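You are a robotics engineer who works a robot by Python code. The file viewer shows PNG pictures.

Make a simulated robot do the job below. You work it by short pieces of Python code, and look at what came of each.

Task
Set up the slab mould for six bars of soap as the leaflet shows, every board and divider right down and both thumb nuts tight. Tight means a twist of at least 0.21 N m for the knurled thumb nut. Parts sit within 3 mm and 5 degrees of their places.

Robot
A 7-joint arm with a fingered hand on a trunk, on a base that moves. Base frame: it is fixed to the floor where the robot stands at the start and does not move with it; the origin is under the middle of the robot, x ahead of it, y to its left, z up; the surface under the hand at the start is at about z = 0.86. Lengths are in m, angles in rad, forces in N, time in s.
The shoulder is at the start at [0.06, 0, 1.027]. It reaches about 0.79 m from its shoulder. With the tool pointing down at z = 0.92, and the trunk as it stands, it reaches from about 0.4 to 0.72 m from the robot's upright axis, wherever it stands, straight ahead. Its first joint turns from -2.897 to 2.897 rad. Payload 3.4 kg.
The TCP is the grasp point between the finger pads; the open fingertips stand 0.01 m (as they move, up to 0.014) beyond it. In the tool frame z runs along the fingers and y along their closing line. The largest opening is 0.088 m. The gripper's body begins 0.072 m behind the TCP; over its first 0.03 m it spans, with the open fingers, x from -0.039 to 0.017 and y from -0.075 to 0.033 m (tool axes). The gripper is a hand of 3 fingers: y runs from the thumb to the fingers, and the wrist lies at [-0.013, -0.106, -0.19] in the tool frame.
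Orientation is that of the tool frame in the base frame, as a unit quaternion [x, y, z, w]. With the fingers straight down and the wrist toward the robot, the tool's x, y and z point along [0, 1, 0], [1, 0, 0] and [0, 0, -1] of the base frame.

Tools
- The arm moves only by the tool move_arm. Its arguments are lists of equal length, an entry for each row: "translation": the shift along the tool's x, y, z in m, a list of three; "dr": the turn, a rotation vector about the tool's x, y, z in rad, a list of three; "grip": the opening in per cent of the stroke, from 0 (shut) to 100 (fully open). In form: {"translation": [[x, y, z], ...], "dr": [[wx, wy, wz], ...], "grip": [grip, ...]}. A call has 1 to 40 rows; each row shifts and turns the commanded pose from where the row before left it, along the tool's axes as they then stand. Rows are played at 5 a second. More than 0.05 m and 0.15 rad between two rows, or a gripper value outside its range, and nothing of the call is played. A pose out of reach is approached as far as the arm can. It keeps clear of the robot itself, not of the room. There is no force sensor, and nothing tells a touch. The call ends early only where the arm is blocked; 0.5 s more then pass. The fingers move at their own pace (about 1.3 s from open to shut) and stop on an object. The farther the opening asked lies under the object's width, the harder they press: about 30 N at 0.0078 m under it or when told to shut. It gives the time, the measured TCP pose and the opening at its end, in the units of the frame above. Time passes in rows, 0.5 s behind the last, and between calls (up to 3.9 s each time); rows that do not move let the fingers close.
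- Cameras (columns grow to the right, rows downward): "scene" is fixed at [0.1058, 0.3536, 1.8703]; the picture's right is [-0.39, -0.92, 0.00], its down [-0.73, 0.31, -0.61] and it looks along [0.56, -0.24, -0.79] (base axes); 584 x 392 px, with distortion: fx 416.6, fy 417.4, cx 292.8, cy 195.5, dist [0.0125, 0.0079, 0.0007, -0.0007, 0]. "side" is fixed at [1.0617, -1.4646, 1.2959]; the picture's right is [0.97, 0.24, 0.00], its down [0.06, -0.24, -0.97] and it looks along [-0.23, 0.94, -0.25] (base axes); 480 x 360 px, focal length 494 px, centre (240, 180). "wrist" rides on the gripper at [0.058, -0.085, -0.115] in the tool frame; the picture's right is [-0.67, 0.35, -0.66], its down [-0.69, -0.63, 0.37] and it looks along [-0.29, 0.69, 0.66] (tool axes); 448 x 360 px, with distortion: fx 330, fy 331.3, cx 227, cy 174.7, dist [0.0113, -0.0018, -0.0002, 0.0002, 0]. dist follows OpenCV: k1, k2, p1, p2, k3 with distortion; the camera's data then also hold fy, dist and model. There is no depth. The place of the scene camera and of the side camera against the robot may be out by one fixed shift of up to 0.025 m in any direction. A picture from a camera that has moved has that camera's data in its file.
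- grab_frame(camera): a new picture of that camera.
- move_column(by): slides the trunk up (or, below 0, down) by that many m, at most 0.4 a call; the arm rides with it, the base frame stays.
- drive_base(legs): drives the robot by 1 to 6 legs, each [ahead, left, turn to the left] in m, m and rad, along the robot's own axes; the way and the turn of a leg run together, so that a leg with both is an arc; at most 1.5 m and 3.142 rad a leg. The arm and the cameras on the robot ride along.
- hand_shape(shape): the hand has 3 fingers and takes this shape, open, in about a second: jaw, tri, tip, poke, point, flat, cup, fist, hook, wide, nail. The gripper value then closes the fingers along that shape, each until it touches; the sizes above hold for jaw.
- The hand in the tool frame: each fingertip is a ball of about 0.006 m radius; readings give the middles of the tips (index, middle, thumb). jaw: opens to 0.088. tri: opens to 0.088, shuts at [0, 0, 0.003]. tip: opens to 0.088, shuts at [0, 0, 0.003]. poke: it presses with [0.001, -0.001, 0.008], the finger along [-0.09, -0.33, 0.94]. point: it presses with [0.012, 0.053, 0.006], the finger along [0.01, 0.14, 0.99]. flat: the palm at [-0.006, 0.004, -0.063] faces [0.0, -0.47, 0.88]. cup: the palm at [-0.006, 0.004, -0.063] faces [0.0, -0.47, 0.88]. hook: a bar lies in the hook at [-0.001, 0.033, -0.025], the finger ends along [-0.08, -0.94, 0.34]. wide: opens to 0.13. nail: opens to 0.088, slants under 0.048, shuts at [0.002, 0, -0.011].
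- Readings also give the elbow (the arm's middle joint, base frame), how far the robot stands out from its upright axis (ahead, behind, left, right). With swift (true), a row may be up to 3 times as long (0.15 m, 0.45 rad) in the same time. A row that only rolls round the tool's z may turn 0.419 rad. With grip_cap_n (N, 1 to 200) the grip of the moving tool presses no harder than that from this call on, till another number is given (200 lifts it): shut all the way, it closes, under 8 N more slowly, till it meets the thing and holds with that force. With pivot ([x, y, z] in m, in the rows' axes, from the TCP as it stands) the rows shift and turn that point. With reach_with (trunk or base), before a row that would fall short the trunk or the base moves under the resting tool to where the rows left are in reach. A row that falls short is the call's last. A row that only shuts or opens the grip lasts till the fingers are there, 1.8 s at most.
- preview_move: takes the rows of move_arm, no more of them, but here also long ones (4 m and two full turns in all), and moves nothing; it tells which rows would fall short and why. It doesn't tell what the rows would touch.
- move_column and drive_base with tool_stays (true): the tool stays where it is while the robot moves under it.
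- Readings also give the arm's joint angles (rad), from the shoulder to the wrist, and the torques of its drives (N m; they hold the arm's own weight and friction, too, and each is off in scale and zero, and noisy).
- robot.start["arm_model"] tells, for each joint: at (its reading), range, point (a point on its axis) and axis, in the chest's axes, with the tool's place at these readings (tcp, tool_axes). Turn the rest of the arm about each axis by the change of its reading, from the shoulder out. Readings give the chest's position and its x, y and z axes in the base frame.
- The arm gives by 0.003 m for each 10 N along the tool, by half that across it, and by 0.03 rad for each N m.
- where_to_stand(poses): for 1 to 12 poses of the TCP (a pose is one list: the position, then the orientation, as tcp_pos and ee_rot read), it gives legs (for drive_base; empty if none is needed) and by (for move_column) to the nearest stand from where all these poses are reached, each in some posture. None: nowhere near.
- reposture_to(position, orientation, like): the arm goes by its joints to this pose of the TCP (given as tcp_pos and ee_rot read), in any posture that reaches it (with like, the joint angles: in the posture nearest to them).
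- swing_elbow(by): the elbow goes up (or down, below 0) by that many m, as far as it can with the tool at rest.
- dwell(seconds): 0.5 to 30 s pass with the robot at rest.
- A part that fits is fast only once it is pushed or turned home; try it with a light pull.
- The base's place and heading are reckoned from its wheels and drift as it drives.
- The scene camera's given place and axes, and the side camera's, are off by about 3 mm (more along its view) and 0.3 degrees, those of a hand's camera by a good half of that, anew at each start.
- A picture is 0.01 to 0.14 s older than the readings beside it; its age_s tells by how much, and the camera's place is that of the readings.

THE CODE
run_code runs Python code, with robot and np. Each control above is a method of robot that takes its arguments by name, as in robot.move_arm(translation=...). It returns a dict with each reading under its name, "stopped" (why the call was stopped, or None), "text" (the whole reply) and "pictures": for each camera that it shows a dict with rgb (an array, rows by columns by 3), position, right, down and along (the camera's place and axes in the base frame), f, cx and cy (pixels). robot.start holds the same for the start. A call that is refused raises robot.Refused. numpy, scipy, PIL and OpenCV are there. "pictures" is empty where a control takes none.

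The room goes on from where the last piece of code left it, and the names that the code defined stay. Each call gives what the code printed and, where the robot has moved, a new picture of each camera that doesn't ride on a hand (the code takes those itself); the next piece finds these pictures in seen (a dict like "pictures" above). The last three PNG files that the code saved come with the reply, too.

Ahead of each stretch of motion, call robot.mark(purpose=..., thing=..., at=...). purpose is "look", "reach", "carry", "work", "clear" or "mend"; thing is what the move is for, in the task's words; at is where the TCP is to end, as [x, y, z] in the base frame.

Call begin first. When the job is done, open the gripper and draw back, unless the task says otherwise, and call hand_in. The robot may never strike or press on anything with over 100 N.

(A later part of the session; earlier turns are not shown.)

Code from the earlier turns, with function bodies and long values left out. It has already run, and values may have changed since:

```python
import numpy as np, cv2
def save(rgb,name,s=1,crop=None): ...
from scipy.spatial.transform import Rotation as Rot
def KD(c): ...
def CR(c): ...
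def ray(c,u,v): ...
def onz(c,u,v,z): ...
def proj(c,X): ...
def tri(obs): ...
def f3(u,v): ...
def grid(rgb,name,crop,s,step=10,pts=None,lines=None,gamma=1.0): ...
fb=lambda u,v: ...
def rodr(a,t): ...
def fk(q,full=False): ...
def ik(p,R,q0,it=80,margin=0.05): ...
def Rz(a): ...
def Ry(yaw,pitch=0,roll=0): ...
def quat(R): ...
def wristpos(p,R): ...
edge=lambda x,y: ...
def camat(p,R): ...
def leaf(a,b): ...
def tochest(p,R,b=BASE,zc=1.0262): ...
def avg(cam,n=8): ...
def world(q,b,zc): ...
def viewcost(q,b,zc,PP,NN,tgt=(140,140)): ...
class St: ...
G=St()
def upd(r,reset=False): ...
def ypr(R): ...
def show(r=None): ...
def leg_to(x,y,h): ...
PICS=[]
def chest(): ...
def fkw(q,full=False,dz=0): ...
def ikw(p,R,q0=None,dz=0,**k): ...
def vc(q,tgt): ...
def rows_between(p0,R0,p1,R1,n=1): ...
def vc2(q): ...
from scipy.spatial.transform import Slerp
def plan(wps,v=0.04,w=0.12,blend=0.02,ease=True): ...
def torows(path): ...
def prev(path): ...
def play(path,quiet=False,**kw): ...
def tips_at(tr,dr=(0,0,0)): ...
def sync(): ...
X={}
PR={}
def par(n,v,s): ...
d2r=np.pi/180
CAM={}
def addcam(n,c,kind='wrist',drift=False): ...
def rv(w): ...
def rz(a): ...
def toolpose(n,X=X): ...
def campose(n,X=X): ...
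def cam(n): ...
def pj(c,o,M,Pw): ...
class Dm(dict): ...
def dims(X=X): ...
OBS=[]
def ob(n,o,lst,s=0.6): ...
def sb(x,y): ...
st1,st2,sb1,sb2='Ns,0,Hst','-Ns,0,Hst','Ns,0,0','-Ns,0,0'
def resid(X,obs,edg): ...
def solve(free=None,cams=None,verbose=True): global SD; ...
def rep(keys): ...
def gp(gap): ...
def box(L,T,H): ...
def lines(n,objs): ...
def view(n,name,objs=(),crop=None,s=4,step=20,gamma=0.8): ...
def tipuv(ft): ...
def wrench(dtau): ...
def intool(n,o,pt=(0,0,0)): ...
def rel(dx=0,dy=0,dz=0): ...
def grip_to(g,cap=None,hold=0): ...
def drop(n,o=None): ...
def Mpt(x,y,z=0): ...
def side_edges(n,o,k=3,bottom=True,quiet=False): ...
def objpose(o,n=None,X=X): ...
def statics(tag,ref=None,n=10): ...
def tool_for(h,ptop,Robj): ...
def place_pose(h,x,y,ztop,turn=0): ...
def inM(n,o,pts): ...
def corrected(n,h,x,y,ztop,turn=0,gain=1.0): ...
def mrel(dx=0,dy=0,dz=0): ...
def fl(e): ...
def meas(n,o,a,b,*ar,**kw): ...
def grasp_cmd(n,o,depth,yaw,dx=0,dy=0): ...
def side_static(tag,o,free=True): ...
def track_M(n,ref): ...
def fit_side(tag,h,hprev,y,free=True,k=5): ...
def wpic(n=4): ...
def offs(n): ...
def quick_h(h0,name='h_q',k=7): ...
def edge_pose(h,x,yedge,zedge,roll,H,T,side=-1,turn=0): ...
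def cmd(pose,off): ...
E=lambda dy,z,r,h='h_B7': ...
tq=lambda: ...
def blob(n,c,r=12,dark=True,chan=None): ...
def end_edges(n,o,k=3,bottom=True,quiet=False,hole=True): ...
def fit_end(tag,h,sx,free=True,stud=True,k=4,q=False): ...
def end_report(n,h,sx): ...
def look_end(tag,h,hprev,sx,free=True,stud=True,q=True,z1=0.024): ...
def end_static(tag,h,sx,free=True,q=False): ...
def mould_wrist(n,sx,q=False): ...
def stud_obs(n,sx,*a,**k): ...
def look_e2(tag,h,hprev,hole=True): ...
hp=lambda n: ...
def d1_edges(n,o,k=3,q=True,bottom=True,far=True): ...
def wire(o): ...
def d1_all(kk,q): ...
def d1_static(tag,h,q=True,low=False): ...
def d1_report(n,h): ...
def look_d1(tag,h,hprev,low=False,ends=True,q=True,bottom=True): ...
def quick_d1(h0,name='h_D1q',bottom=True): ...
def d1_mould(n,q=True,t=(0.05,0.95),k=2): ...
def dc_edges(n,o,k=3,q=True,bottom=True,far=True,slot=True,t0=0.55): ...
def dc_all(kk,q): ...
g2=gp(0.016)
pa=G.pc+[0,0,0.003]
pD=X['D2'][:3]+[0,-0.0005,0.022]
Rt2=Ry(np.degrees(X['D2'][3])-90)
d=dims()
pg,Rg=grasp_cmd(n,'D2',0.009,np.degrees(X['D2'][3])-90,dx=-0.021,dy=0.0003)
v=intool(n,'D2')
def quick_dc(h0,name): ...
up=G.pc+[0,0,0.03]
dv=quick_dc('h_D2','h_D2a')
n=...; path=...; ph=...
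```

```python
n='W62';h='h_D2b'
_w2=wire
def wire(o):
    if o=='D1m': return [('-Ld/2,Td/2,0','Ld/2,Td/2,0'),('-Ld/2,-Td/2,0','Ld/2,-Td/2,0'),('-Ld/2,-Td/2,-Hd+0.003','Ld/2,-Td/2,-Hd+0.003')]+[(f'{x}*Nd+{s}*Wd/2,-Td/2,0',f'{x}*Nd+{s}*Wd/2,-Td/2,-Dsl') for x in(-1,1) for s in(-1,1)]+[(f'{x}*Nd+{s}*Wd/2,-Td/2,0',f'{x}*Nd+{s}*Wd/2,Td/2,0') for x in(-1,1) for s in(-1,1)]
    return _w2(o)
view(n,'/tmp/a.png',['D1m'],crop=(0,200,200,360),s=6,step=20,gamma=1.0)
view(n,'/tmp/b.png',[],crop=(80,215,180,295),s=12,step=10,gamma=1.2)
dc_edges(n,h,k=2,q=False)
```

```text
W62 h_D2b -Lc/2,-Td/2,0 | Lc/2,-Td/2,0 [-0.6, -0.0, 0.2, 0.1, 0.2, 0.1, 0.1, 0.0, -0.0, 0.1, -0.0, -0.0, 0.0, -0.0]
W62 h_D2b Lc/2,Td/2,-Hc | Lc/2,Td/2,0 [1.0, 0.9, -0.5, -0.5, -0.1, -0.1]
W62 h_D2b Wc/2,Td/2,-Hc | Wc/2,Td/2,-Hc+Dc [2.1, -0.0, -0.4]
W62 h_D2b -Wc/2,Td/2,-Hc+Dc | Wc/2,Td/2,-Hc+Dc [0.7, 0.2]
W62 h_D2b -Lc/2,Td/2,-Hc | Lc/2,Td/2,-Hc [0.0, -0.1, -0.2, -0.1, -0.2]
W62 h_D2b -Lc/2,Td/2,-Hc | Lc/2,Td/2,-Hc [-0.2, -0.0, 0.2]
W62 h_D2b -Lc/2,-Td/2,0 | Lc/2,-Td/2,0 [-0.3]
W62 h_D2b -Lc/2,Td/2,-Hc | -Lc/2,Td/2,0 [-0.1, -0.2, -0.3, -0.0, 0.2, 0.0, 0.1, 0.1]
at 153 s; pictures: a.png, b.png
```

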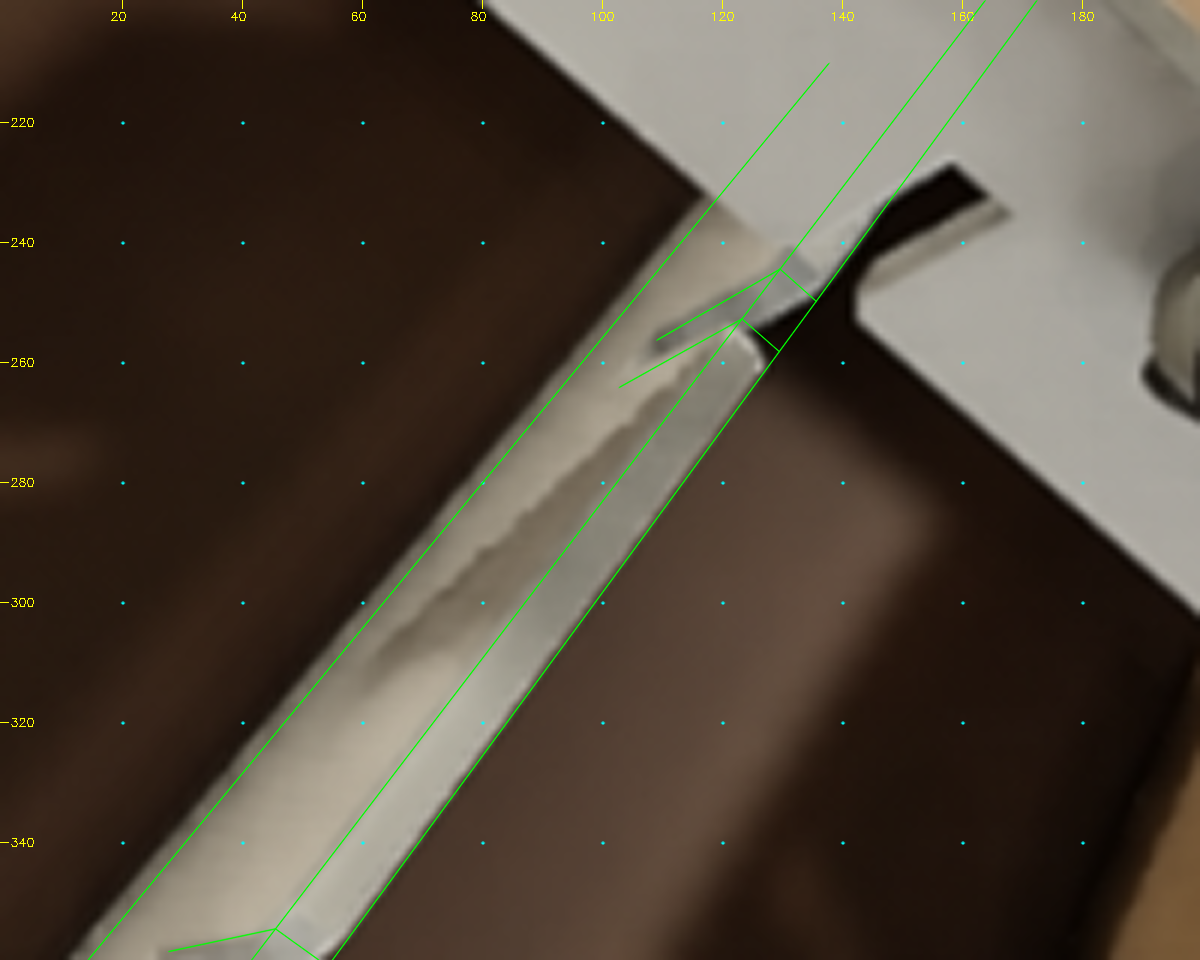

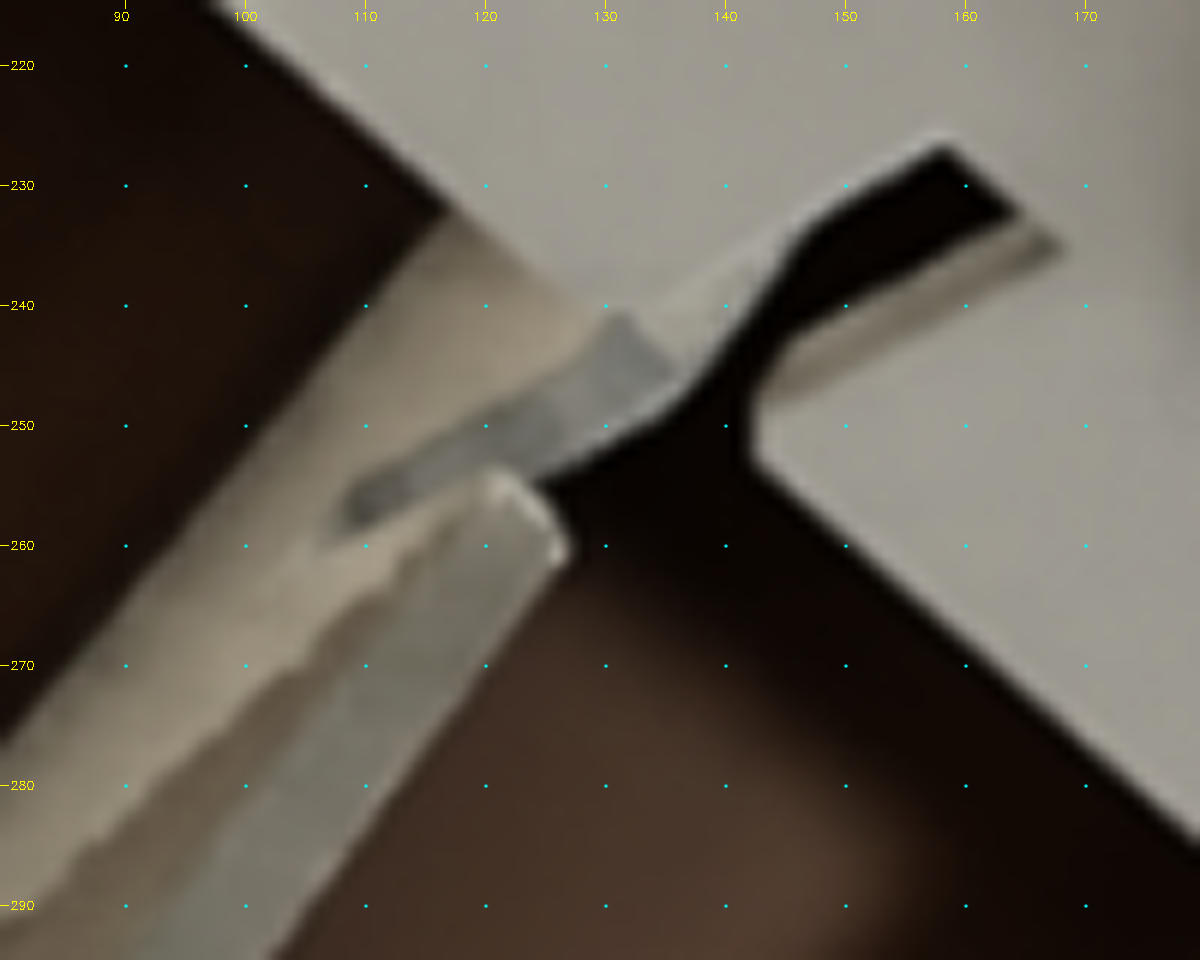

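```python
par('D1m',np.r_[Mpt(0,0,d.Hd-0.0036),X['M'][3],0,0],[0.0005,0.0008,0.0003,0.004,0.02,0.002])
for o,sy in(('Am',-1),('Bm',1)): par(o,np.r_[Mpt(0,sy*d.Ng,d.Hs-0.0038),X['M'][3]],[0.0004,0.001,0.0002,0.003])
def dc_edges2(n,o,k=3,q=True,bottom=True):
    drop(n,o);kw=dict(k=k,quiet=q)
    meas(n,o,'-Lc/2,-Td/2,0','Lc/2,-Td/2,0',0.58,0.95,ns=14,s=0.35,**kw)
    meas(n,o,'-Lc/2,-Td/2,0','Lc/2,-Td/2,0',0.02,0.08,ns=3,s=0.35,**kw)
    meas(n,o,'Lc/2,Td/2,-Hc','Lc/2,Td/2,0',0.45,0.9,ns=6,s=0.4,chan=[-1,0,1.5],**kw)
    meas(n,o,'-Lc/2,Td/2,-Hc','-Lc/2,Td/2,0',0.15 if bottom else 0.5,0.85,ns=8,s=0.35,**kw)
    if bottom:
        meas(n,o,'Wc/2,Td/2,-Hc','Wc/2,Td/2,-Hc+Dc',0.7,0.88,ns=2,s=0.35,**kw)
        meas(n,o,'-Wc/2,-Td/2,-Hc','-Wc/2,-Td/2,-Hc+Dc',0.25,0.6,ns=3,s=0.35,k=min(k,2.5),quiet=q)
        meas(n,o,'-Lc/2,Td/2,-Hc','Lc/2,Td/2,-Hc',0.62,0.85,ns=8,s=0.35,**kw)
        meas(n,o,'-Lc/2,Td/2,-Hc','Lc/2,Td/2,-Hc',0.2,0.44,ns=6,s=0.35,**kw)
def dc_reg(tag,h,sx,q=True,high=True):
    n,S,D='W'+tag,'S'+tag,'D'+tag
    for o in('D1m','Am','Bm','M'): drop(n,o)
    drop(S,h);drop(D,h);drop(S,'D1m')
    t0=0.5+sx*0.172+0.06
    meas(n,'D1m','-Ld/2,Td/2,0','Ld/2,Td/2,0',t0,min(t0+0.22,0.98),k=3,ns=8,s=0.3,quiet=q)
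    meas(n,'M','-Lsl/2,-Td/2-0.0003,0','Lsl/2,-Td/2-0.0003,0',t0+0.03,min(t0+0.25,0.98),k=3,ns=8,s=0.6,quiet=q)
    if high:
        e=f'{sx}*Nd-Wd/2'
        meas(n,'D1m',e+',Td/2,0',e+',Td/2,-Dsl',0.12,0.35,k=2.5,ns=3,s=0.3,quiet=q)
        meas(n,'D1m',e+',-Td/2,0',e+',-Td/2,-Dsl',0.3,0.85,k=2.5,ns=5,s=0.4,quiet=q,thr=0.8)
    meas(S,'D1m',f'{-sx}*Nd,Td/2,-0.004',f'{-sx}*Nd,Td/2,-Dsl',0.1,0.8,k=1.5,ns=3,s=0.4,pol='v',thr=0.5,quiet=q)
    meas(S,'D1m','-Ld/2,-Td/2,0','Ld/2,-Td/2,0',0.73 if sx<0 else 0.05,0.97 if sx<0 else 0.25,k=1.5,ns=5,s=0.4,quiet=q)
    meas(S,h,'-Lc/2,-Td/2,0','Lc/2,-Td/2,0',0.02,0.12,k=1.5,ns=3,s=0.4,quiet=q)
    meas(S,h,'-Lc/2,Td/2,-Hc','Lc/2,Td/2,-Hc',0.04 if high else 0.15,0.22,k=1.5,ns=4,s=0.4,quiet=q)
    meas(D,h,'-Lc/2,Td/2,0','Lc/2,Td/2,0',0.6,0.95,k=1.5,ns=5,s=0.4,quiet=q)
    meas(D,h,'-Lc/2,Td/2,0','Lc/2,Td/2,0',0.03,0.18,k=1.5,ns=3,s=0.4,quiet=q)
    meas(D,h,'-Lc/2,-Td/2,-Hc','-Lc/2,-Td/2,0',0.2 if high else 0.7,0.85,k=1.5,ns=4,s=0.4,quiet=q)
    meas(D,h,'Lc/2,Td/2,-Hc','Lc/2,Td/2,0',0.2 if high else 0.7,0.85,k=1.5,ns=4,s=0.4,quiet=q)
def dc_report(n,h,sx):
    p1,R1=objpose('D1m');po,Ro=objpose(h,n);pM,RM=objpose('M')
    sl=inM(n,'D1m',[[sx*d.Nd,0,0],[sx*d.Nd,0,-d.Dsl]]);print('long slot top/floor',sl.round(2))
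    e=inM(n,h,[[0,0,-d.Hc],[0,0,-d.Hc+d.Dc],[0,0,0],[d.Lc/2,0,-d.Hc],[-d.Lc/2,0,-d.Hc]])-[sl[0,0],0,0];print('cross: bottom, slot ceiling, top, +end, -end\n',e.round(2));print(offs(n))
for kk in (4,2): dc_edges2(n,h,k=kk,q=kk>2);solve([h],[n])
PR['p_W62']=(np.zeros(6),np.array([0.0015]*3+[0.12*d2r]*3))
for kk in (6,3): d1_edges('W58','D1m',k=kk,bottom=False);solve(['p_W58'],['W58'])
ob('W58','M',[(st1,(31.9,66.3))],1.0)
meas('W58','E2m','-Le/2,-Te/2,0','Le/2,-Te/2,0',0.3,0.48,k=3,ns=6,thr=0.5,s=0.5)
for it in range(2):
    dc_reg('62',h,-1,q=it==0);solve([h,'p_W62','D1m','p_W58'],['W62','S62','D62','W58'])
rep([h,'p_W62','D1m','p_W58']);dc_report(n,h,-1)
meas(n,'Am','-Ls/2,Ts/2,-Hs+0.0038','Ls/2,Ts/2,-Hs+0.0038',0.25,0.45,k=3,ns=8,add=False,thr=0.5)
meas(n,'Bm','-Ls/2,-Ts/2,-Hs+0.0038','Ls/2,-Ts/2,-Hs+0.0038',0.25,0.45,k=3,ns=8,add=False,thr=0.5)
view(n,'/tmp/a.png',['D1m','Am','Bm'],s=2,step=40,gamma=0.7)
grid(CAM['W58']['c']['rgb'],'/tmp/b.png',(5,45,60,95),14,step=10)
```

```text
rms 0.58 n 44 it 2
W62 h_D2b -Lc/2,-Td/2,0 | Lc/2,-Td/2,0 [0.1, 0.4, 0.3, 0.1, 0.1, 0.1, 0.0, 0.0, -0.0, -0.0, -0.1, -0.0, -0.1, -0.1]
W62 h_D2b -Lc/2,-Td/2,0 | Lc/2,-Td/2,0 [-0.0]
W62 h_D2b Lc/2,Td/2,-Hc | Lc/2,Td/2,0 [0.6, -0.0, -0.0, 0.2, -0.1, -0.1]
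W62 h_D2b -Lc/2,Td/2,-Hc | -Lc/2,Td/2,0 [-0.2, -0.2, -0.3, 0.0, 0.3, 0.1, 0.2, 0.2]
W62 h_D2b Wc/2,Td/2,-Hc | Wc/2,Td/2,-Hc+Dc [0.0, 0.1]
W62 h_D2b -Wc/2,-Td/2,-Hc | -Wc/2,-Td/2,-Hc+Dc [-0.3, -0.1, -0.2]
W62 h_D2b -Lc/2,Td/2,-Hc | Lc/2,Td/2,-Hc [-0.0, 0.0, -0.1, -0.0, -0.1, -0.1, -0.2, -0.1]
W62 h_D2b -Lc/2,Td/2,-Hc | Lc/2,Td/2,-Hc [0.1, 0.1]
rms 0.48 n 44 it 2
rms 0.91 n 43 it 2
rms 0.92 n 43 it 1
W58 E2m -Le/2,-Te/2,0 | Le/2,-Te/2,0 [-1.2, -1.1, -1.2, -1.3, -1.2, -1.3]
rms 0.74 n 149 it 3
W62 D1m -Ld/2,Td/2,0 | Ld/2,Td/2,0 [-0.0, -0.0, -0.2, -0.1, -0.0, -0.1, -0.1, -0.2]
W62 M -Lsl/2,-Td/2-0.0003,0 | Lsl/2,-Td/2-0.0003,0 [0.2, 0.2, 0.2, 0.2, 0.2, 0.1, 0.2, 0.2]
W62 D1m -1*Nd-Wd/2,Td/2,0 | -1*Nd-Wd/2,Td/2,-Dsl [-0.1, -0.1, -0.2]
W62 D1m -1*Nd-Wd/2,-Td/2,0 | -1*Nd-Wd/2,-Td/2,-Dsl [0.1, 0.2, 0.3, 0.5, 0.3]
S62 D1m 1*Nd,Td/2,-0.004 | 1*Nd,Td/2,-Dsl [0.8, 0.7, 0.6]
S62 D1m -Ld/2,-Td/2,0 | Ld/2,-Td/2,0 [0.3, 0.3, 0.2, 0.3, 0.3]
S62 h_D2b -Lc/2,-Td/2,0 | Lc/2,-Td/2,0 [0.0, 0.0, 0.2]
S62 h_D2b -Lc/2,Td/2,-Hc | Lc/2,Td/2,-Hc [-0.0, -0.0, -0.0, -0.0]
D62 h_D2b -Lc/2,Td/2,0 | Lc/2,Td/2,0 [0.2, -0.0, -0.2, -0.4, -0.2]
D62 h_D2b -Lc/2,Td/2,0 | Lc/2,Td/2,0 [-0.2, -0.3, 0.0]
D62 h_D2b -Lc/2,-Td/2,-Hc | -Lc/2,-Td/2,0 [-0.2, -0.1, -0.1, -0.0]
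D62 h_D2b Lc/2,Td/2,-Hc | Lc/2,Td/2,0 [-0.4, -0.4, -0.5, -0.3]
rms 0.74 n 150 it 2
h_D2b [17.29, 0.86, -7.41, 4.31, -0.63, 0.98] ± [0.12, 0.1, 0.13, 0.11, 0.13, 0.09]
p_W62 [-0.92, 0.58, -0.27, 0.01, 0.1, -0.06] ± [0.22, 0.33, 0.4, 0.12, 0.1, 0.1]
D1m [710.59, -20.25, 933.6, 88.75, 0.01, 0.0] ± [0.14, 0.14, 0.22, 0.08, 0.24, 0.08]
p_W58 [-0.56, -0.03, 1.1, 0.04, -0.03, -0.02] ± [0.18, 0.13, 0.25, 0.07, 0.08, 0.07]
long slot top/floor [[-30.05   0.56  51.98]
 [-30.05   0.56  26.39]]
cross: bottom, slot ceiling, top, +end, -end
 [[ -0.27  -0.36  61.2 ]
 [ -0.94  -0.32  86.88]
 [ -1.6   -0.28 112.28]
 [  1.77 -84.2   61.39]
 [ -2.32  83.48  61.02]]
(array([-0.0002,  0.    ,  0.0002]), array([-0.001 ,  0.0051,  0.0005]))
W62 Am -Ls/2,Ts/2,-Hs+0.0038 | Ls/2,Ts/2,-Hs+0.0038 [-0.7, -1.7]
W62 Bm -Ls/2,-Ts/2,-Hs+0.0038 | Ls/2,-Ts/2,-Hs+0.0038 []
at 153 s; pictures: a.png, b.png
```

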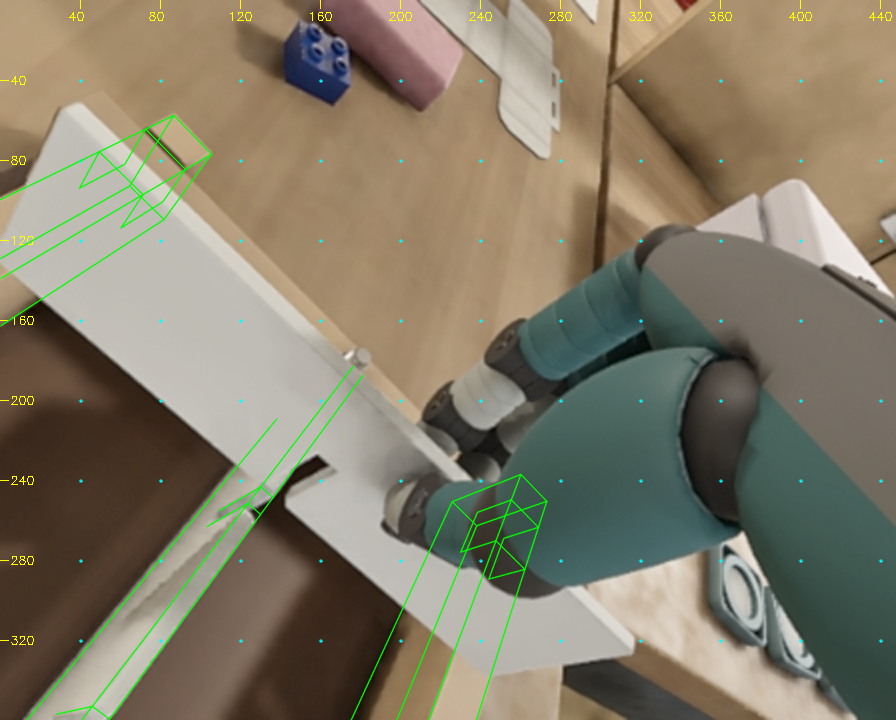

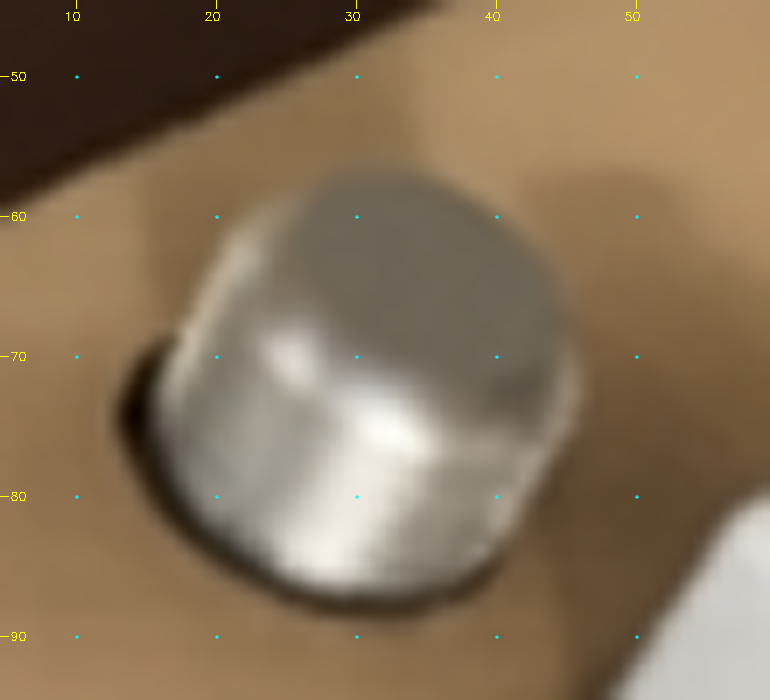

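```python
OBS[:]=[o for o in OBS if o[0]!='W58']
def look_dc(tag,h,hprev,sx,q=True,high=True,bottom=True):
    n='W'+tag;addcam(n,wpic(8));statics(tag,n)
    par(h,X[hprev].copy(),[0.0015,0.0015,0.0015,0.05,0.05,0.05]);PR['p_'+n]=(np.zeros(6),np.array([0.0015]*3+[0.12*d2r]*3))
    for kk in (8,4,2): dc_edges2(n,h,k=kk,q=q or kk>2,bottom=bottom);solve([h],[n],False)
    for it in range(2):
        dc_reg(tag,h,sx,q=q or it==0,high=high);solve([h,'p_'+n],[n,'S'+tag,'D'+tag],it==1)
    rep([h,'p_'+n]);dc_report(n,h,sx)
xs=-0.03005
pc_,Rc_=corrected('W62','h_D2b',xs,0.0003,0.0425+d.Hc,turn=-90);print((pc_-G.pc)*1000,ypr(Rc_))
robot.mark(purpose='carry',thing='first cross divider',at=pc_.tolist())
play(plan([(pc_+[0,0,0.012],Rc_),(pc_,Rc_)],v=0.006,w=0.04,blend=0.003),grip_cap_n=14)
look_dc('63','h_D2c','h_D2b',-1,q=False,high=False)
view('W63','/tmp/a.png',['h_D2c','D1m'],s=2,step=40)
view('D63','/tmp/b.png',['h_D2c'],crop=(180,130,300,215),s=8,step=10)
view('S63','/tmp/c.png',['h_D2c'],crop=(300,170,390,250),s=10,step=10)
```

```text
[ -0.5623   1.8305 -18.6492] [-90.2282  -4.266    0.8911]
t 154.3 stop None tcp [ 0.691  -0.0512  0.968 ] err mm [-2.1659 -0.9645  0.5788] ZYX [-90.3807  -4.0096   1.0457] roterr deg [ 0.2555 -0.1555 -0.1414] gap 0.001
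  q [ 0.969  0.742  0.895  1.728 -1.344  1.372  2.238] tau [-0.29, -9.01, 2.29, -4.22, -0.4, 0.19, 0.15] chest [0.1962, 0.0798, 1.1151] elbow [0.4135, -0.0169, 1.2904]
W63 h_D2c -Lc/2,-Td/2,0 | Lc/2,-Td/2,0 [-0.4, 0.1, 0.2, 0.2, 0.1, 0.0, 0.0, -0.0, 0.1, -0.1, 0.0, -0.1, -0.1, -0.1]
W63 h_D2c -Lc/2,-Td/2,0 | Lc/2,-Td/2,0 [0.2]
W63 h_D2c Lc/2,Td/2,-Hc | Lc/2,Td/2,0 [0.4, 0.3, 0.2, 0.1, 0.0, -0.5]
W63 h_D2c -Lc/2,Td/2,-Hc | -Lc/2,Td/2,0 [-0.8, -0.9, 0.2, -0.0, 0.4, 0.2, 0.2, 0.3]
W63 h_D2c Wc/2,Td/2,-Hc | Wc/2,Td/2,-Hc+Dc [-0.3]
W63 h_D2c -Wc/2,-Td/2,-Hc | -Wc/2,-Td/2,-Hc+Dc [-0.3, -0.4, -0.4]
W63 h_D2c -Lc/2,Td/2,-Hc | Lc/2,Td/2,-Hc [-0.0, -0.1, -0.1, -0.2, -0.1, -0.1, -0.1, -0.1]
W63 h_D2c -Lc/2,Td/2,-Hc | Lc/2,Td/2,-Hc [0.1, 0.0]
W63 D1m -Ld/2,Td/2,0 | Ld/2,Td/2,0 [0.2, -0.0, -0.2, 0.0, -0.1, 0.0, -0.2, -0.2]
W63 M -Lsl/2,-Td/2-0.0003,0 | Lsl/2,-Td/2-0.0003,0 [0.2, 0.3, 0.0, 0.4, 0.2, 0.2, 0.2, 0.1]
S63 D1m 1*Nd,Td/2,-0.004 | 1*Nd,Td/2,-Dsl [0.7, 0.7, 0.6]
S63 D1m -Ld/2,-Td/2,0 | Ld/2,-Td/2,0 [0.3, 0.3, 0.2, 0.3, 0.3]
S63 h_D2c -Lc/2,-Td/2,0 | Lc/2,-Td/2,0 [0.1, 0.0, 0.0]
S63 h_D2c -Lc/2,Td/2,-Hc | Lc/2,Td/2,-Hc [-0.1, -0.1, -0.0, -0.1]
D63 h_D2c -Lc/2,Td/2,0 | Lc/2,Td/2,0 [-0.2, -0.1, -0.2, -0.2, -0.1]
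D63 h_D2c -Lc/2,Td/2,0 | Lc/2,Td/2,0 [0.1, -0.1, -0.2]
D63 h_D2c -Lc/2,-Td/2,-Hc | -Lc/2,-Td/2,0 [-0.2, -0.2, -0.1, -0.1]
D63 h_D2c Lc/2,Td/2,-Hc | Lc/2,Td/2,0 [-0.2, -0.2, -0.2, -0.2]
rms 0.68 n 90 it 1
h_D2c [17.31, 0.93, -7.39, 4.43, -0.76, 0.95] ± [0.14, 0.11, 0.14, 0.12, 0.15, 0.1]
p_W63 [1.05, 0.72, -0.12, -0.01, 0.07, -0.06] ± [0.15, 0.42, 0.4, 0.12, 0.09, 0.1]
long slot top/floor [[-30.05   0.56  51.98]
 [-30.05   0.56  26.39]]
cross: bottom, slot ceiling, top, +end, -end
 [[  0.24   0.45  42.77]
 [  0.01   0.52  68.46]
 [ -0.22   0.59  93.86]
 [ -0.03 -83.41  42.99]
 [  0.52  84.32  42.56]]
(array([-0.0005,  0.    ,  0.0004]), array([ 0.006 ,  0.0001, -0.0034]))
at 154 s; pictures: scene, side, a.png, b.png, c.png
```

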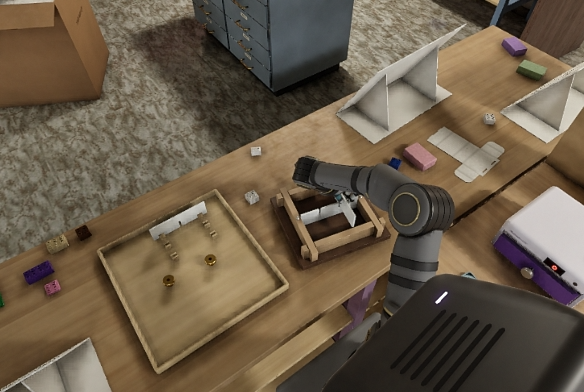

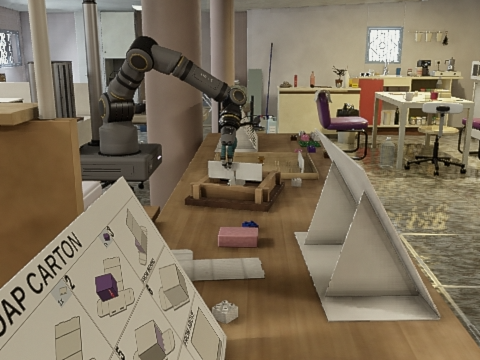

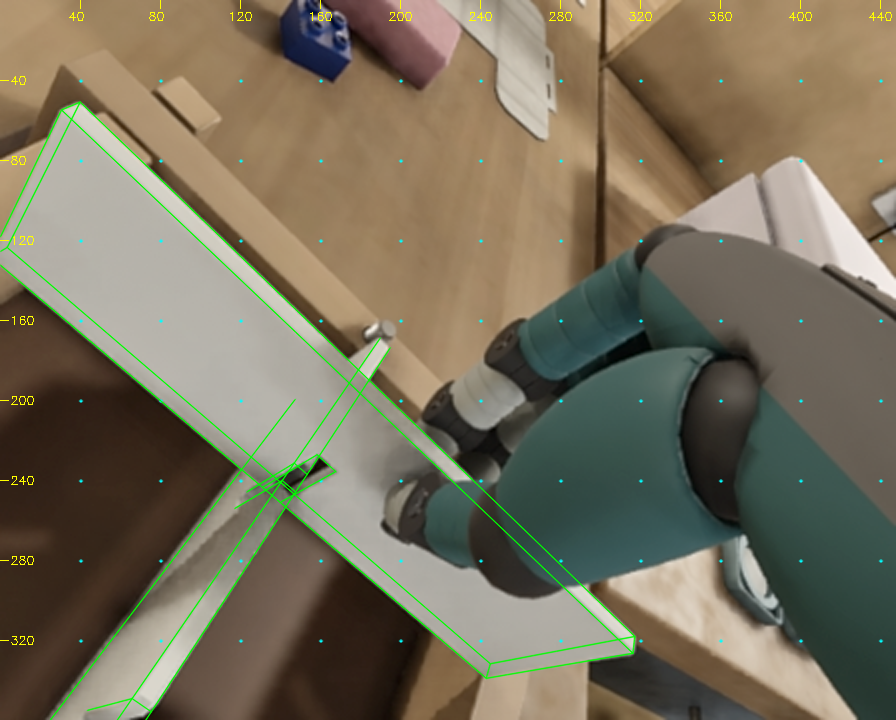

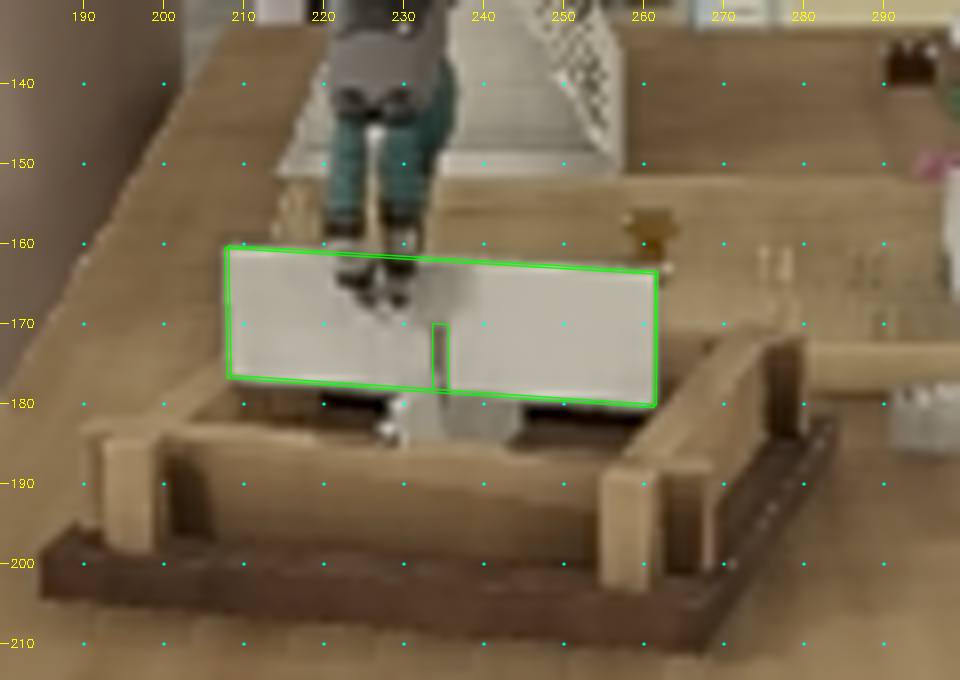

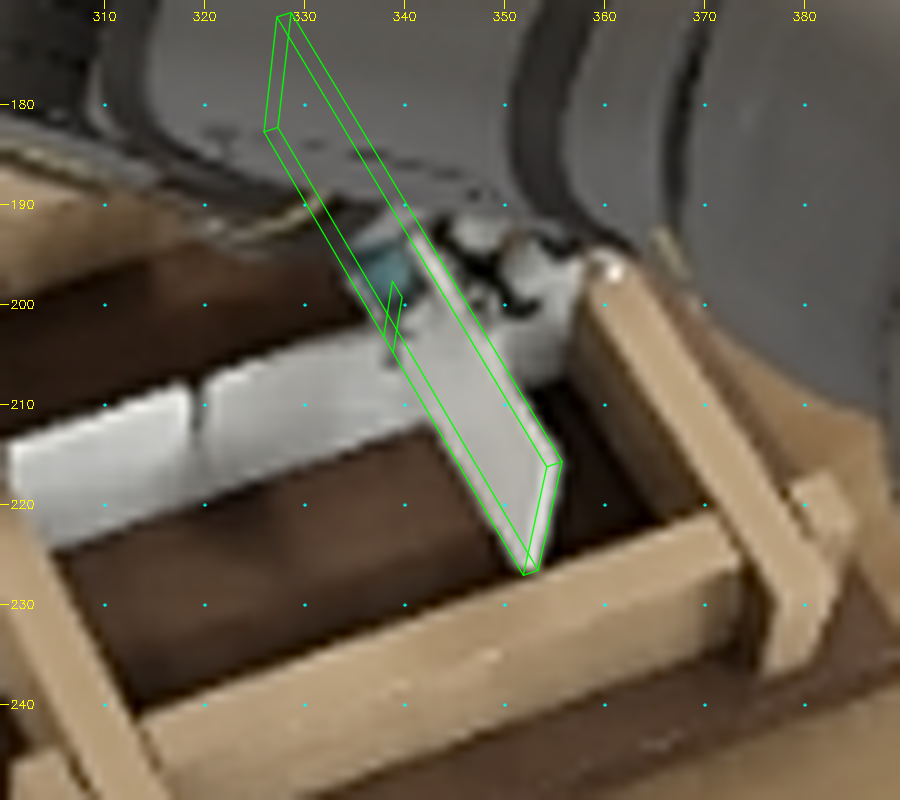

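```python
def quick_dc2(h0,name='h_D2q',bottom=True):
    n='Wq';drop(n);addcam(n,wpic(3));par(name,X[h0].copy(),[0.0015,0.0015,0.0015,0.08,0.08,0.08])
    for kk in (8,4,2): dc_edges2(n,name,k=kk,bottom=bottom);solve([name],[n],False)
    dv=X[name]-X[h0];print('shift in hand',(dv[:3]*1000).round(2),np.degrees(dv[3:]).round(2));drop(n);return np.r_[dv[:3]*1000,np.degrees(dv[3:])]
def lower_dc(h0,thing,dy=-0.2,dx=-0.1,zb=42.8,cap=14):
    p0=mrel(dx,dy,0);robot.mark(purpose='carry',thing=thing,at=(p0+[0,0,-zb/1000]).tolist())
    for z in (33,20):
        t0=tq();play(plan([(p0+[0,0,(z-zb)/1000],G.Rc)],v=0.006),grip_cap_n=cap);print(wrench(tq()-t0).round(1))
        dv=quick_dc2(h0)
        if np.abs(dv[:3]).max()>0.9 or np.abs(dv[3:]).max()>1.2: return False
    robot.mark(purpose='work',thing=thing,at=(p0+[0,0,-zb/1000]).tolist())
    t0=tq();play(plan([(p0+[0,0,(-2.0-zb)/1000],G.Rc)],v=0.006),grip_cap_n=cap);print(wrench(tq()-t0).round(1));return True
print(lower_dc('h_D2c','first cross divider'))
look_dc('64','h_D2d','h_D2c',-1,high=False)
view('W64','/tmp/a.png',['h_D2d'],s=2,step=40)
view('D64','/tmp/b.png',['h_D2d'],crop=(180,130,300,215),s=8,step=10)
view('S64','/tmp/c.png',[],crop=(300,170,390,250),s=10,step=10)
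```

```text
t 155.4 stop None tcp [ 0.6919 -0.051   0.959 ] err mm [-1.4639 -0.6605  1.3788] ZYX [-90.3818  -4.1242   1.0461] roterr deg [ 0.141  -0.1553 -0.1423] gap 0.0011
  q [ 0.955  0.761  0.878  1.73  -1.358  1.361  2.257] tau [-0.31, -7.99, 1.64, -3.51, 0.15, 0.59, 0.09] chest [0.1964, 0.0799, 1.1152] elbow [0.4158, -0.0199, 1.2861]
[-0.3 -0.9  1.8  0.2 -0.6  0.5]
shift in hand [ 1.21 -0.18  1.5 ] [-0.47 -5.12 -0.13]
False
rms 0.99 n 90 it 2
h_D2d [18.48, 0.73, -5.89, 3.95, -5.84, 0.8] ± [0.13, 0.09, 0.13, 0.11, 0.14, 0.09]
p_W64 [0.64, 0.75, -0.3, -0.01, 0.01, -0.04] ± [0.15, 0.42, 0.39, 0.12, 0.09, 0.1]
long slot top/floor [[-30.05   0.56  51.98]
 [-30.05   0.56  26.39]]
cross: bottom, slot ceiling, top, +end, -end
 [[  0.52   2.97  31.89]
 [  0.56   0.79  57.49]
 [  0.6   -1.36  82.8 ]
 [  0.27 -80.59  24.77]
 [  0.76  86.54  39.01]]
(array([0.0001, 0.0008, 0.0006]), array([ 0.0042, -0.001 , -0.0023]))
at 155 s; pictures: scene, side, a.png, b.png, c.png
```

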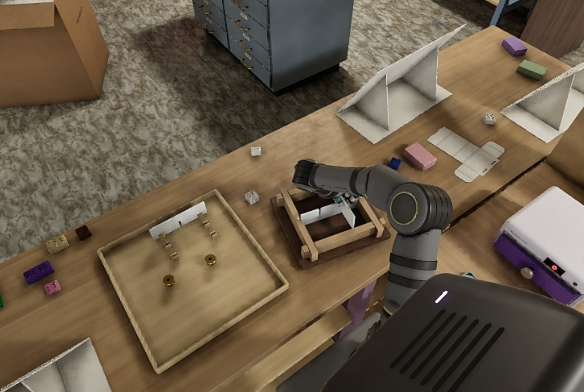

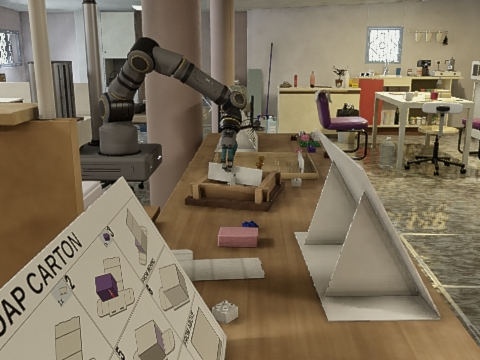

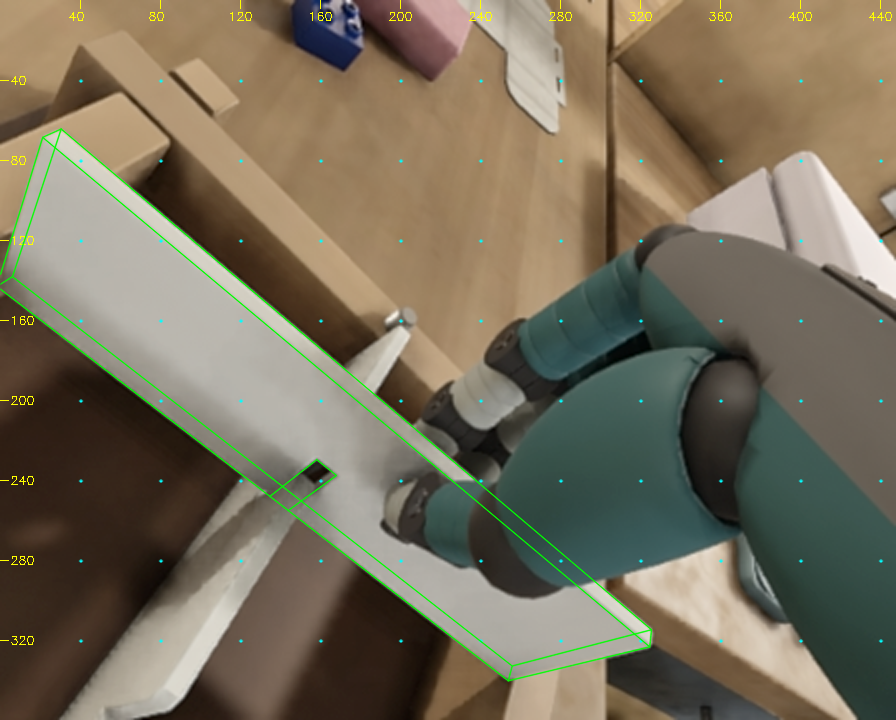

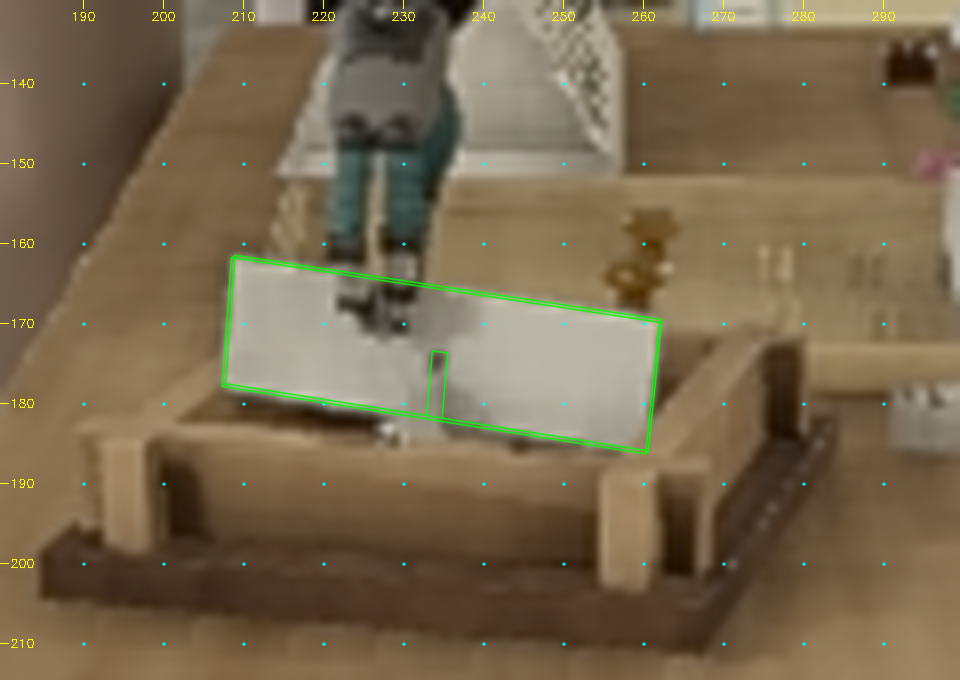

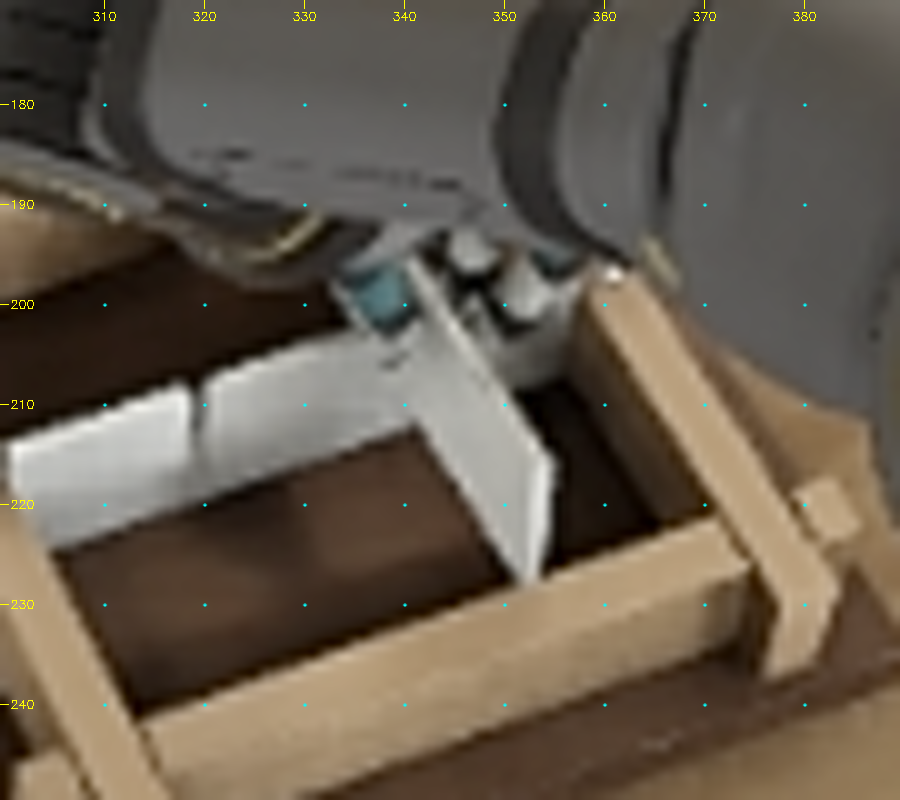

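```python
view('W63','/tmp/a.png',['Am'],crop=(0,30,140,170),s=7,step=10,gamma=0.7)
view('W64','/tmp/b.png',['Bm','h_D2d'],crop=(190,260,340,360),s=7,step=10,gamma=0.7)
view('W64','/tmp/c.png',['Am'],crop=(0,30,140,170),s=7,step=10,gamma=0.7)
for n in('W62','W63','W64'):
    meas(n,'Am','-Ls/2,Ts/2,0','Ls/2,Ts/2,0',0.15,0.5,k=4,ns=14,add=False,thr=0.7)
    meas(n,'Am','-Ls/2,-Ts/2,0','Ls/2,-Ts/2,0',0.15,0.5,k=4,ns=14,add=False,thr=0.7)
    meas(n,'Bm','-Ls/2,-Ts/2,0','Ls/2,-Ts/2,0',0.15,0.5,k=4,ns=14,add=False,thr=0.7,mask=False)
    meas(n,'Bm','-Ls/2,Ts/2,0','Ls/2,Ts/2,0',0.15,0.5,k=4,ns=14,add=False,thr=0.7,mask=False)
```

```text
W62 Am -Ls/2,Ts/2,0 | Ls/2,Ts/2,0 [-0.8]
W62 Am -Ls/2,-Ts/2,0 | Ls/2,-Ts/2,0 [1.2]
W62 Bm -Ls/2,-Ts/2,0 | Ls/2,-Ts/2,0 [-3.2, -2.1, -0.2, -0.3, -0.3]
W62 Bm -Ls/2,Ts/2,0 | Ls/2,Ts/2,0 [-3.8, -2.5, -3.5, -1.0, -0.8]
W63 Am -Ls/2,Ts/2,0 | Ls/2,Ts/2,0 [-0.4, 1.4]
W63 Am -Ls/2,-Ts/2,0 | Ls/2,-Ts/2,0 [1.1, -4.0, 2.7, 1.3, 1.2]
W63 Bm -Ls/2,-Ts/2,0 | Ls/2,-Ts/2,0 [-0.7, 3.1, -0.5, -0.7]
W63 Bm -Ls/2,Ts/2,0 | Ls/2,Ts/2,0 [3.1, -0.8, -1.3]
W64 Am -Ls/2,Ts/2,0 | Ls/2,Ts/2,0 [-0.9, -0.7, -0.7, -0.8, 3.5, 1.7]
W64 Am -Ls/2,-Ts/2,0 | Ls/2,-Ts/2,0 [0.9, 1.0, 1.0, 1.0, 1.0, 1.0]
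W64 Bm -Ls/2,-Ts/2,0 | Ls/2,-Ts/2,0 [3.5, -3.0, -4.1, -4.0, -4.0]
W64 Bm -Ls/2,Ts/2,0 | Ls/2,Ts/2,0 [-4.1, 4.1, -3.2, -3.6]
at 155 s; pictures: a.png, b.png, c.png
```

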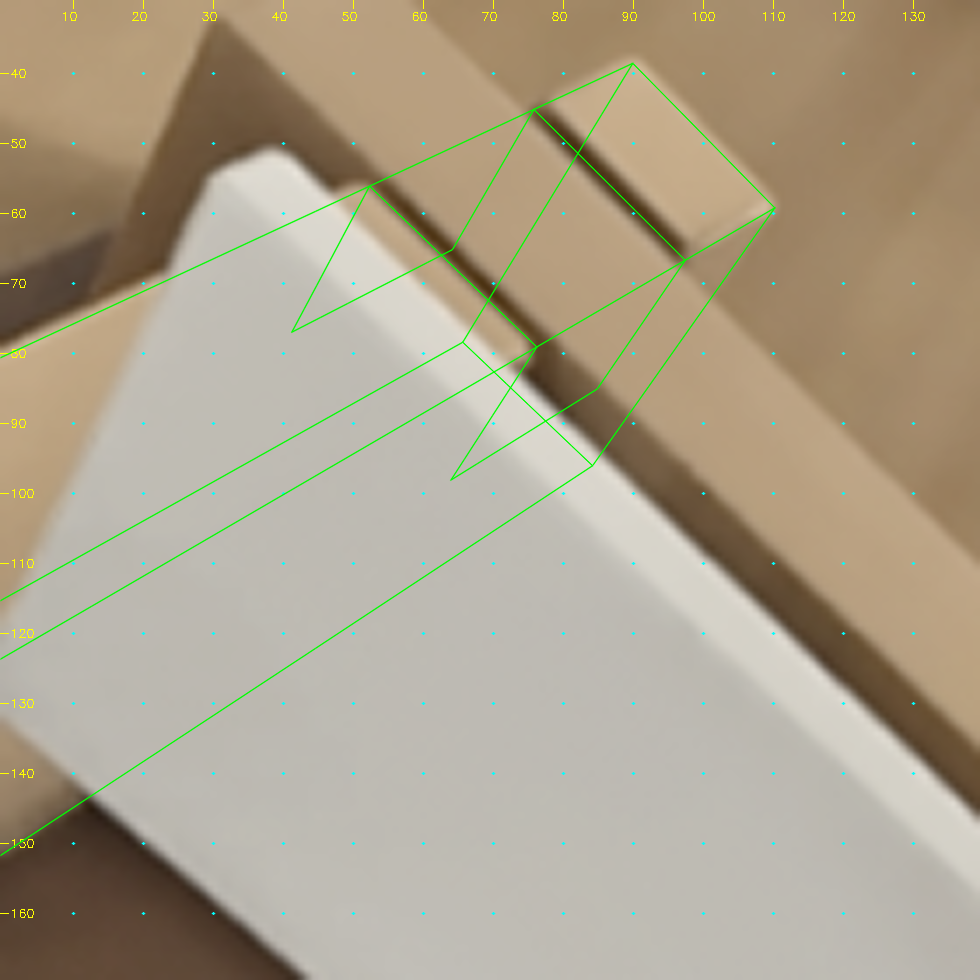

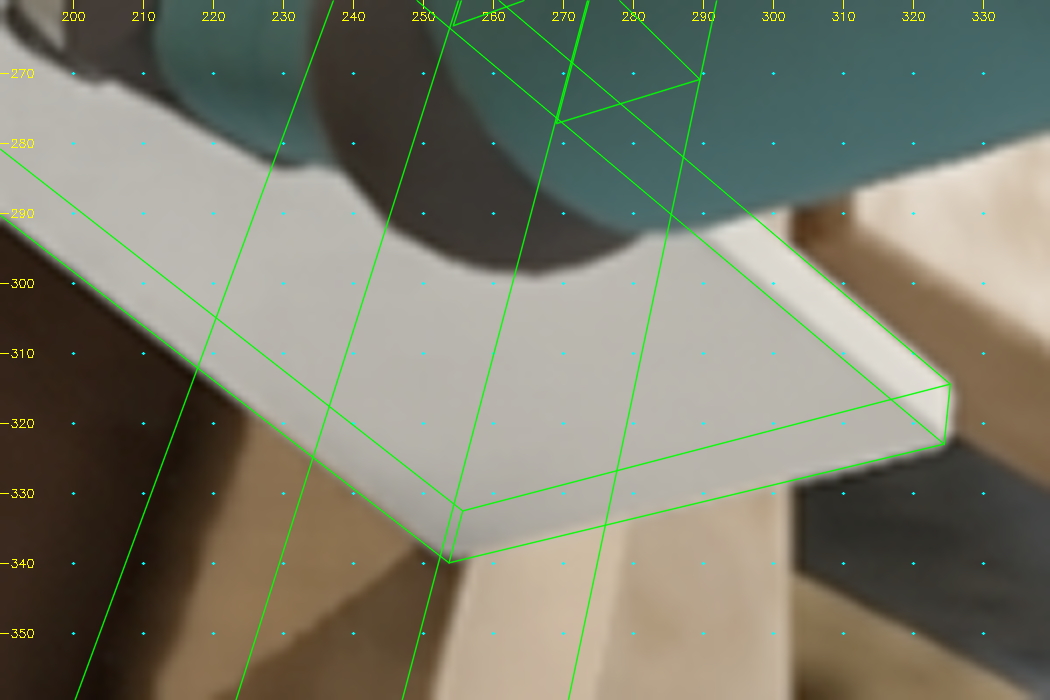

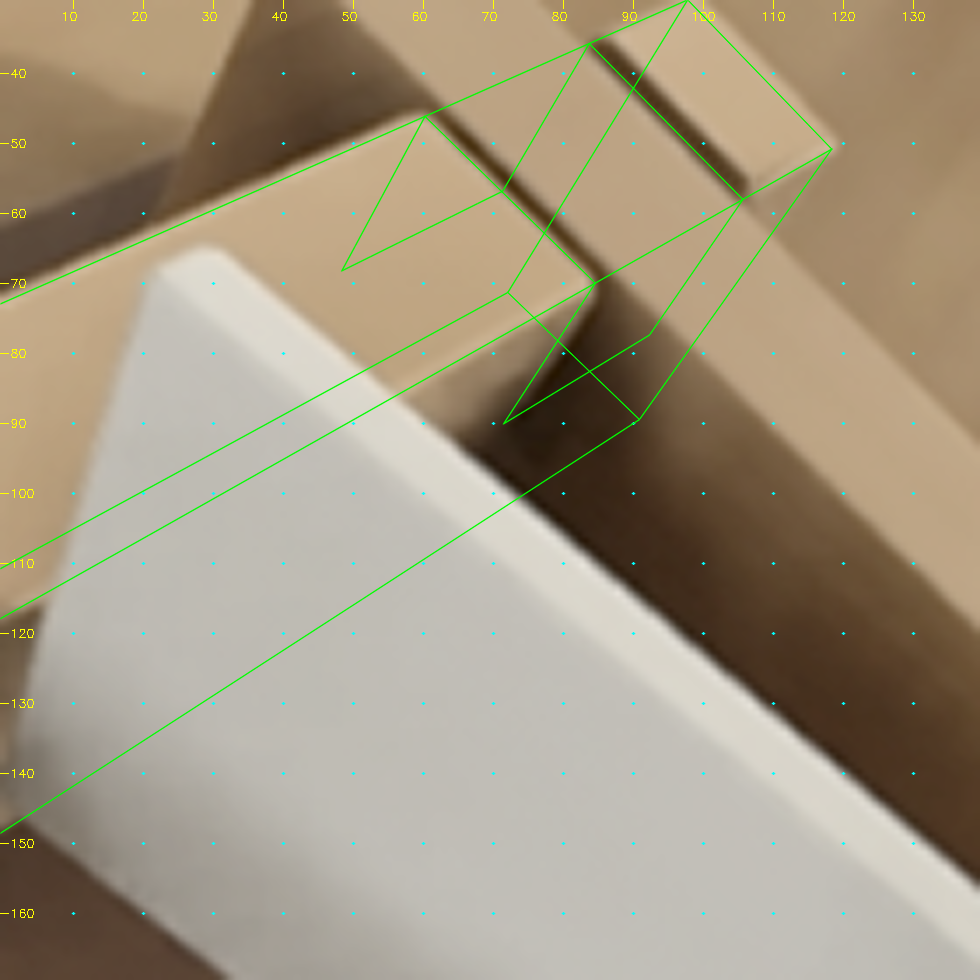

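```python
from PIL import Image
def diffimg(a,b,crop,s,name,gain=4):
    A=CAM[a]['c']['f32'];B=CAM[b]['c']['f32'];x0,y0,x1,y1=crop
    B=B*(np.median(A/np.maximum(B,1)));Dd=np.clip(128+gain*(B-A),0,255).astype(np.uint8)
    grid(Dd,name,crop,s,step=10,gamma=1.0)
diffimg('S63','S64',(260,160,400,280),7,'/tmp/a.png')
view('W63','/tmp/b.png',['Bm','h_D2c'],crop=(190,260,340,360),s=7,step=10,gamma=0.7)
diffimg('D63','D64',(180,140,300,215),8,'/tmp/c.png')
```

```text
at 155 s; pictures: a.png, b.png, c.png
```

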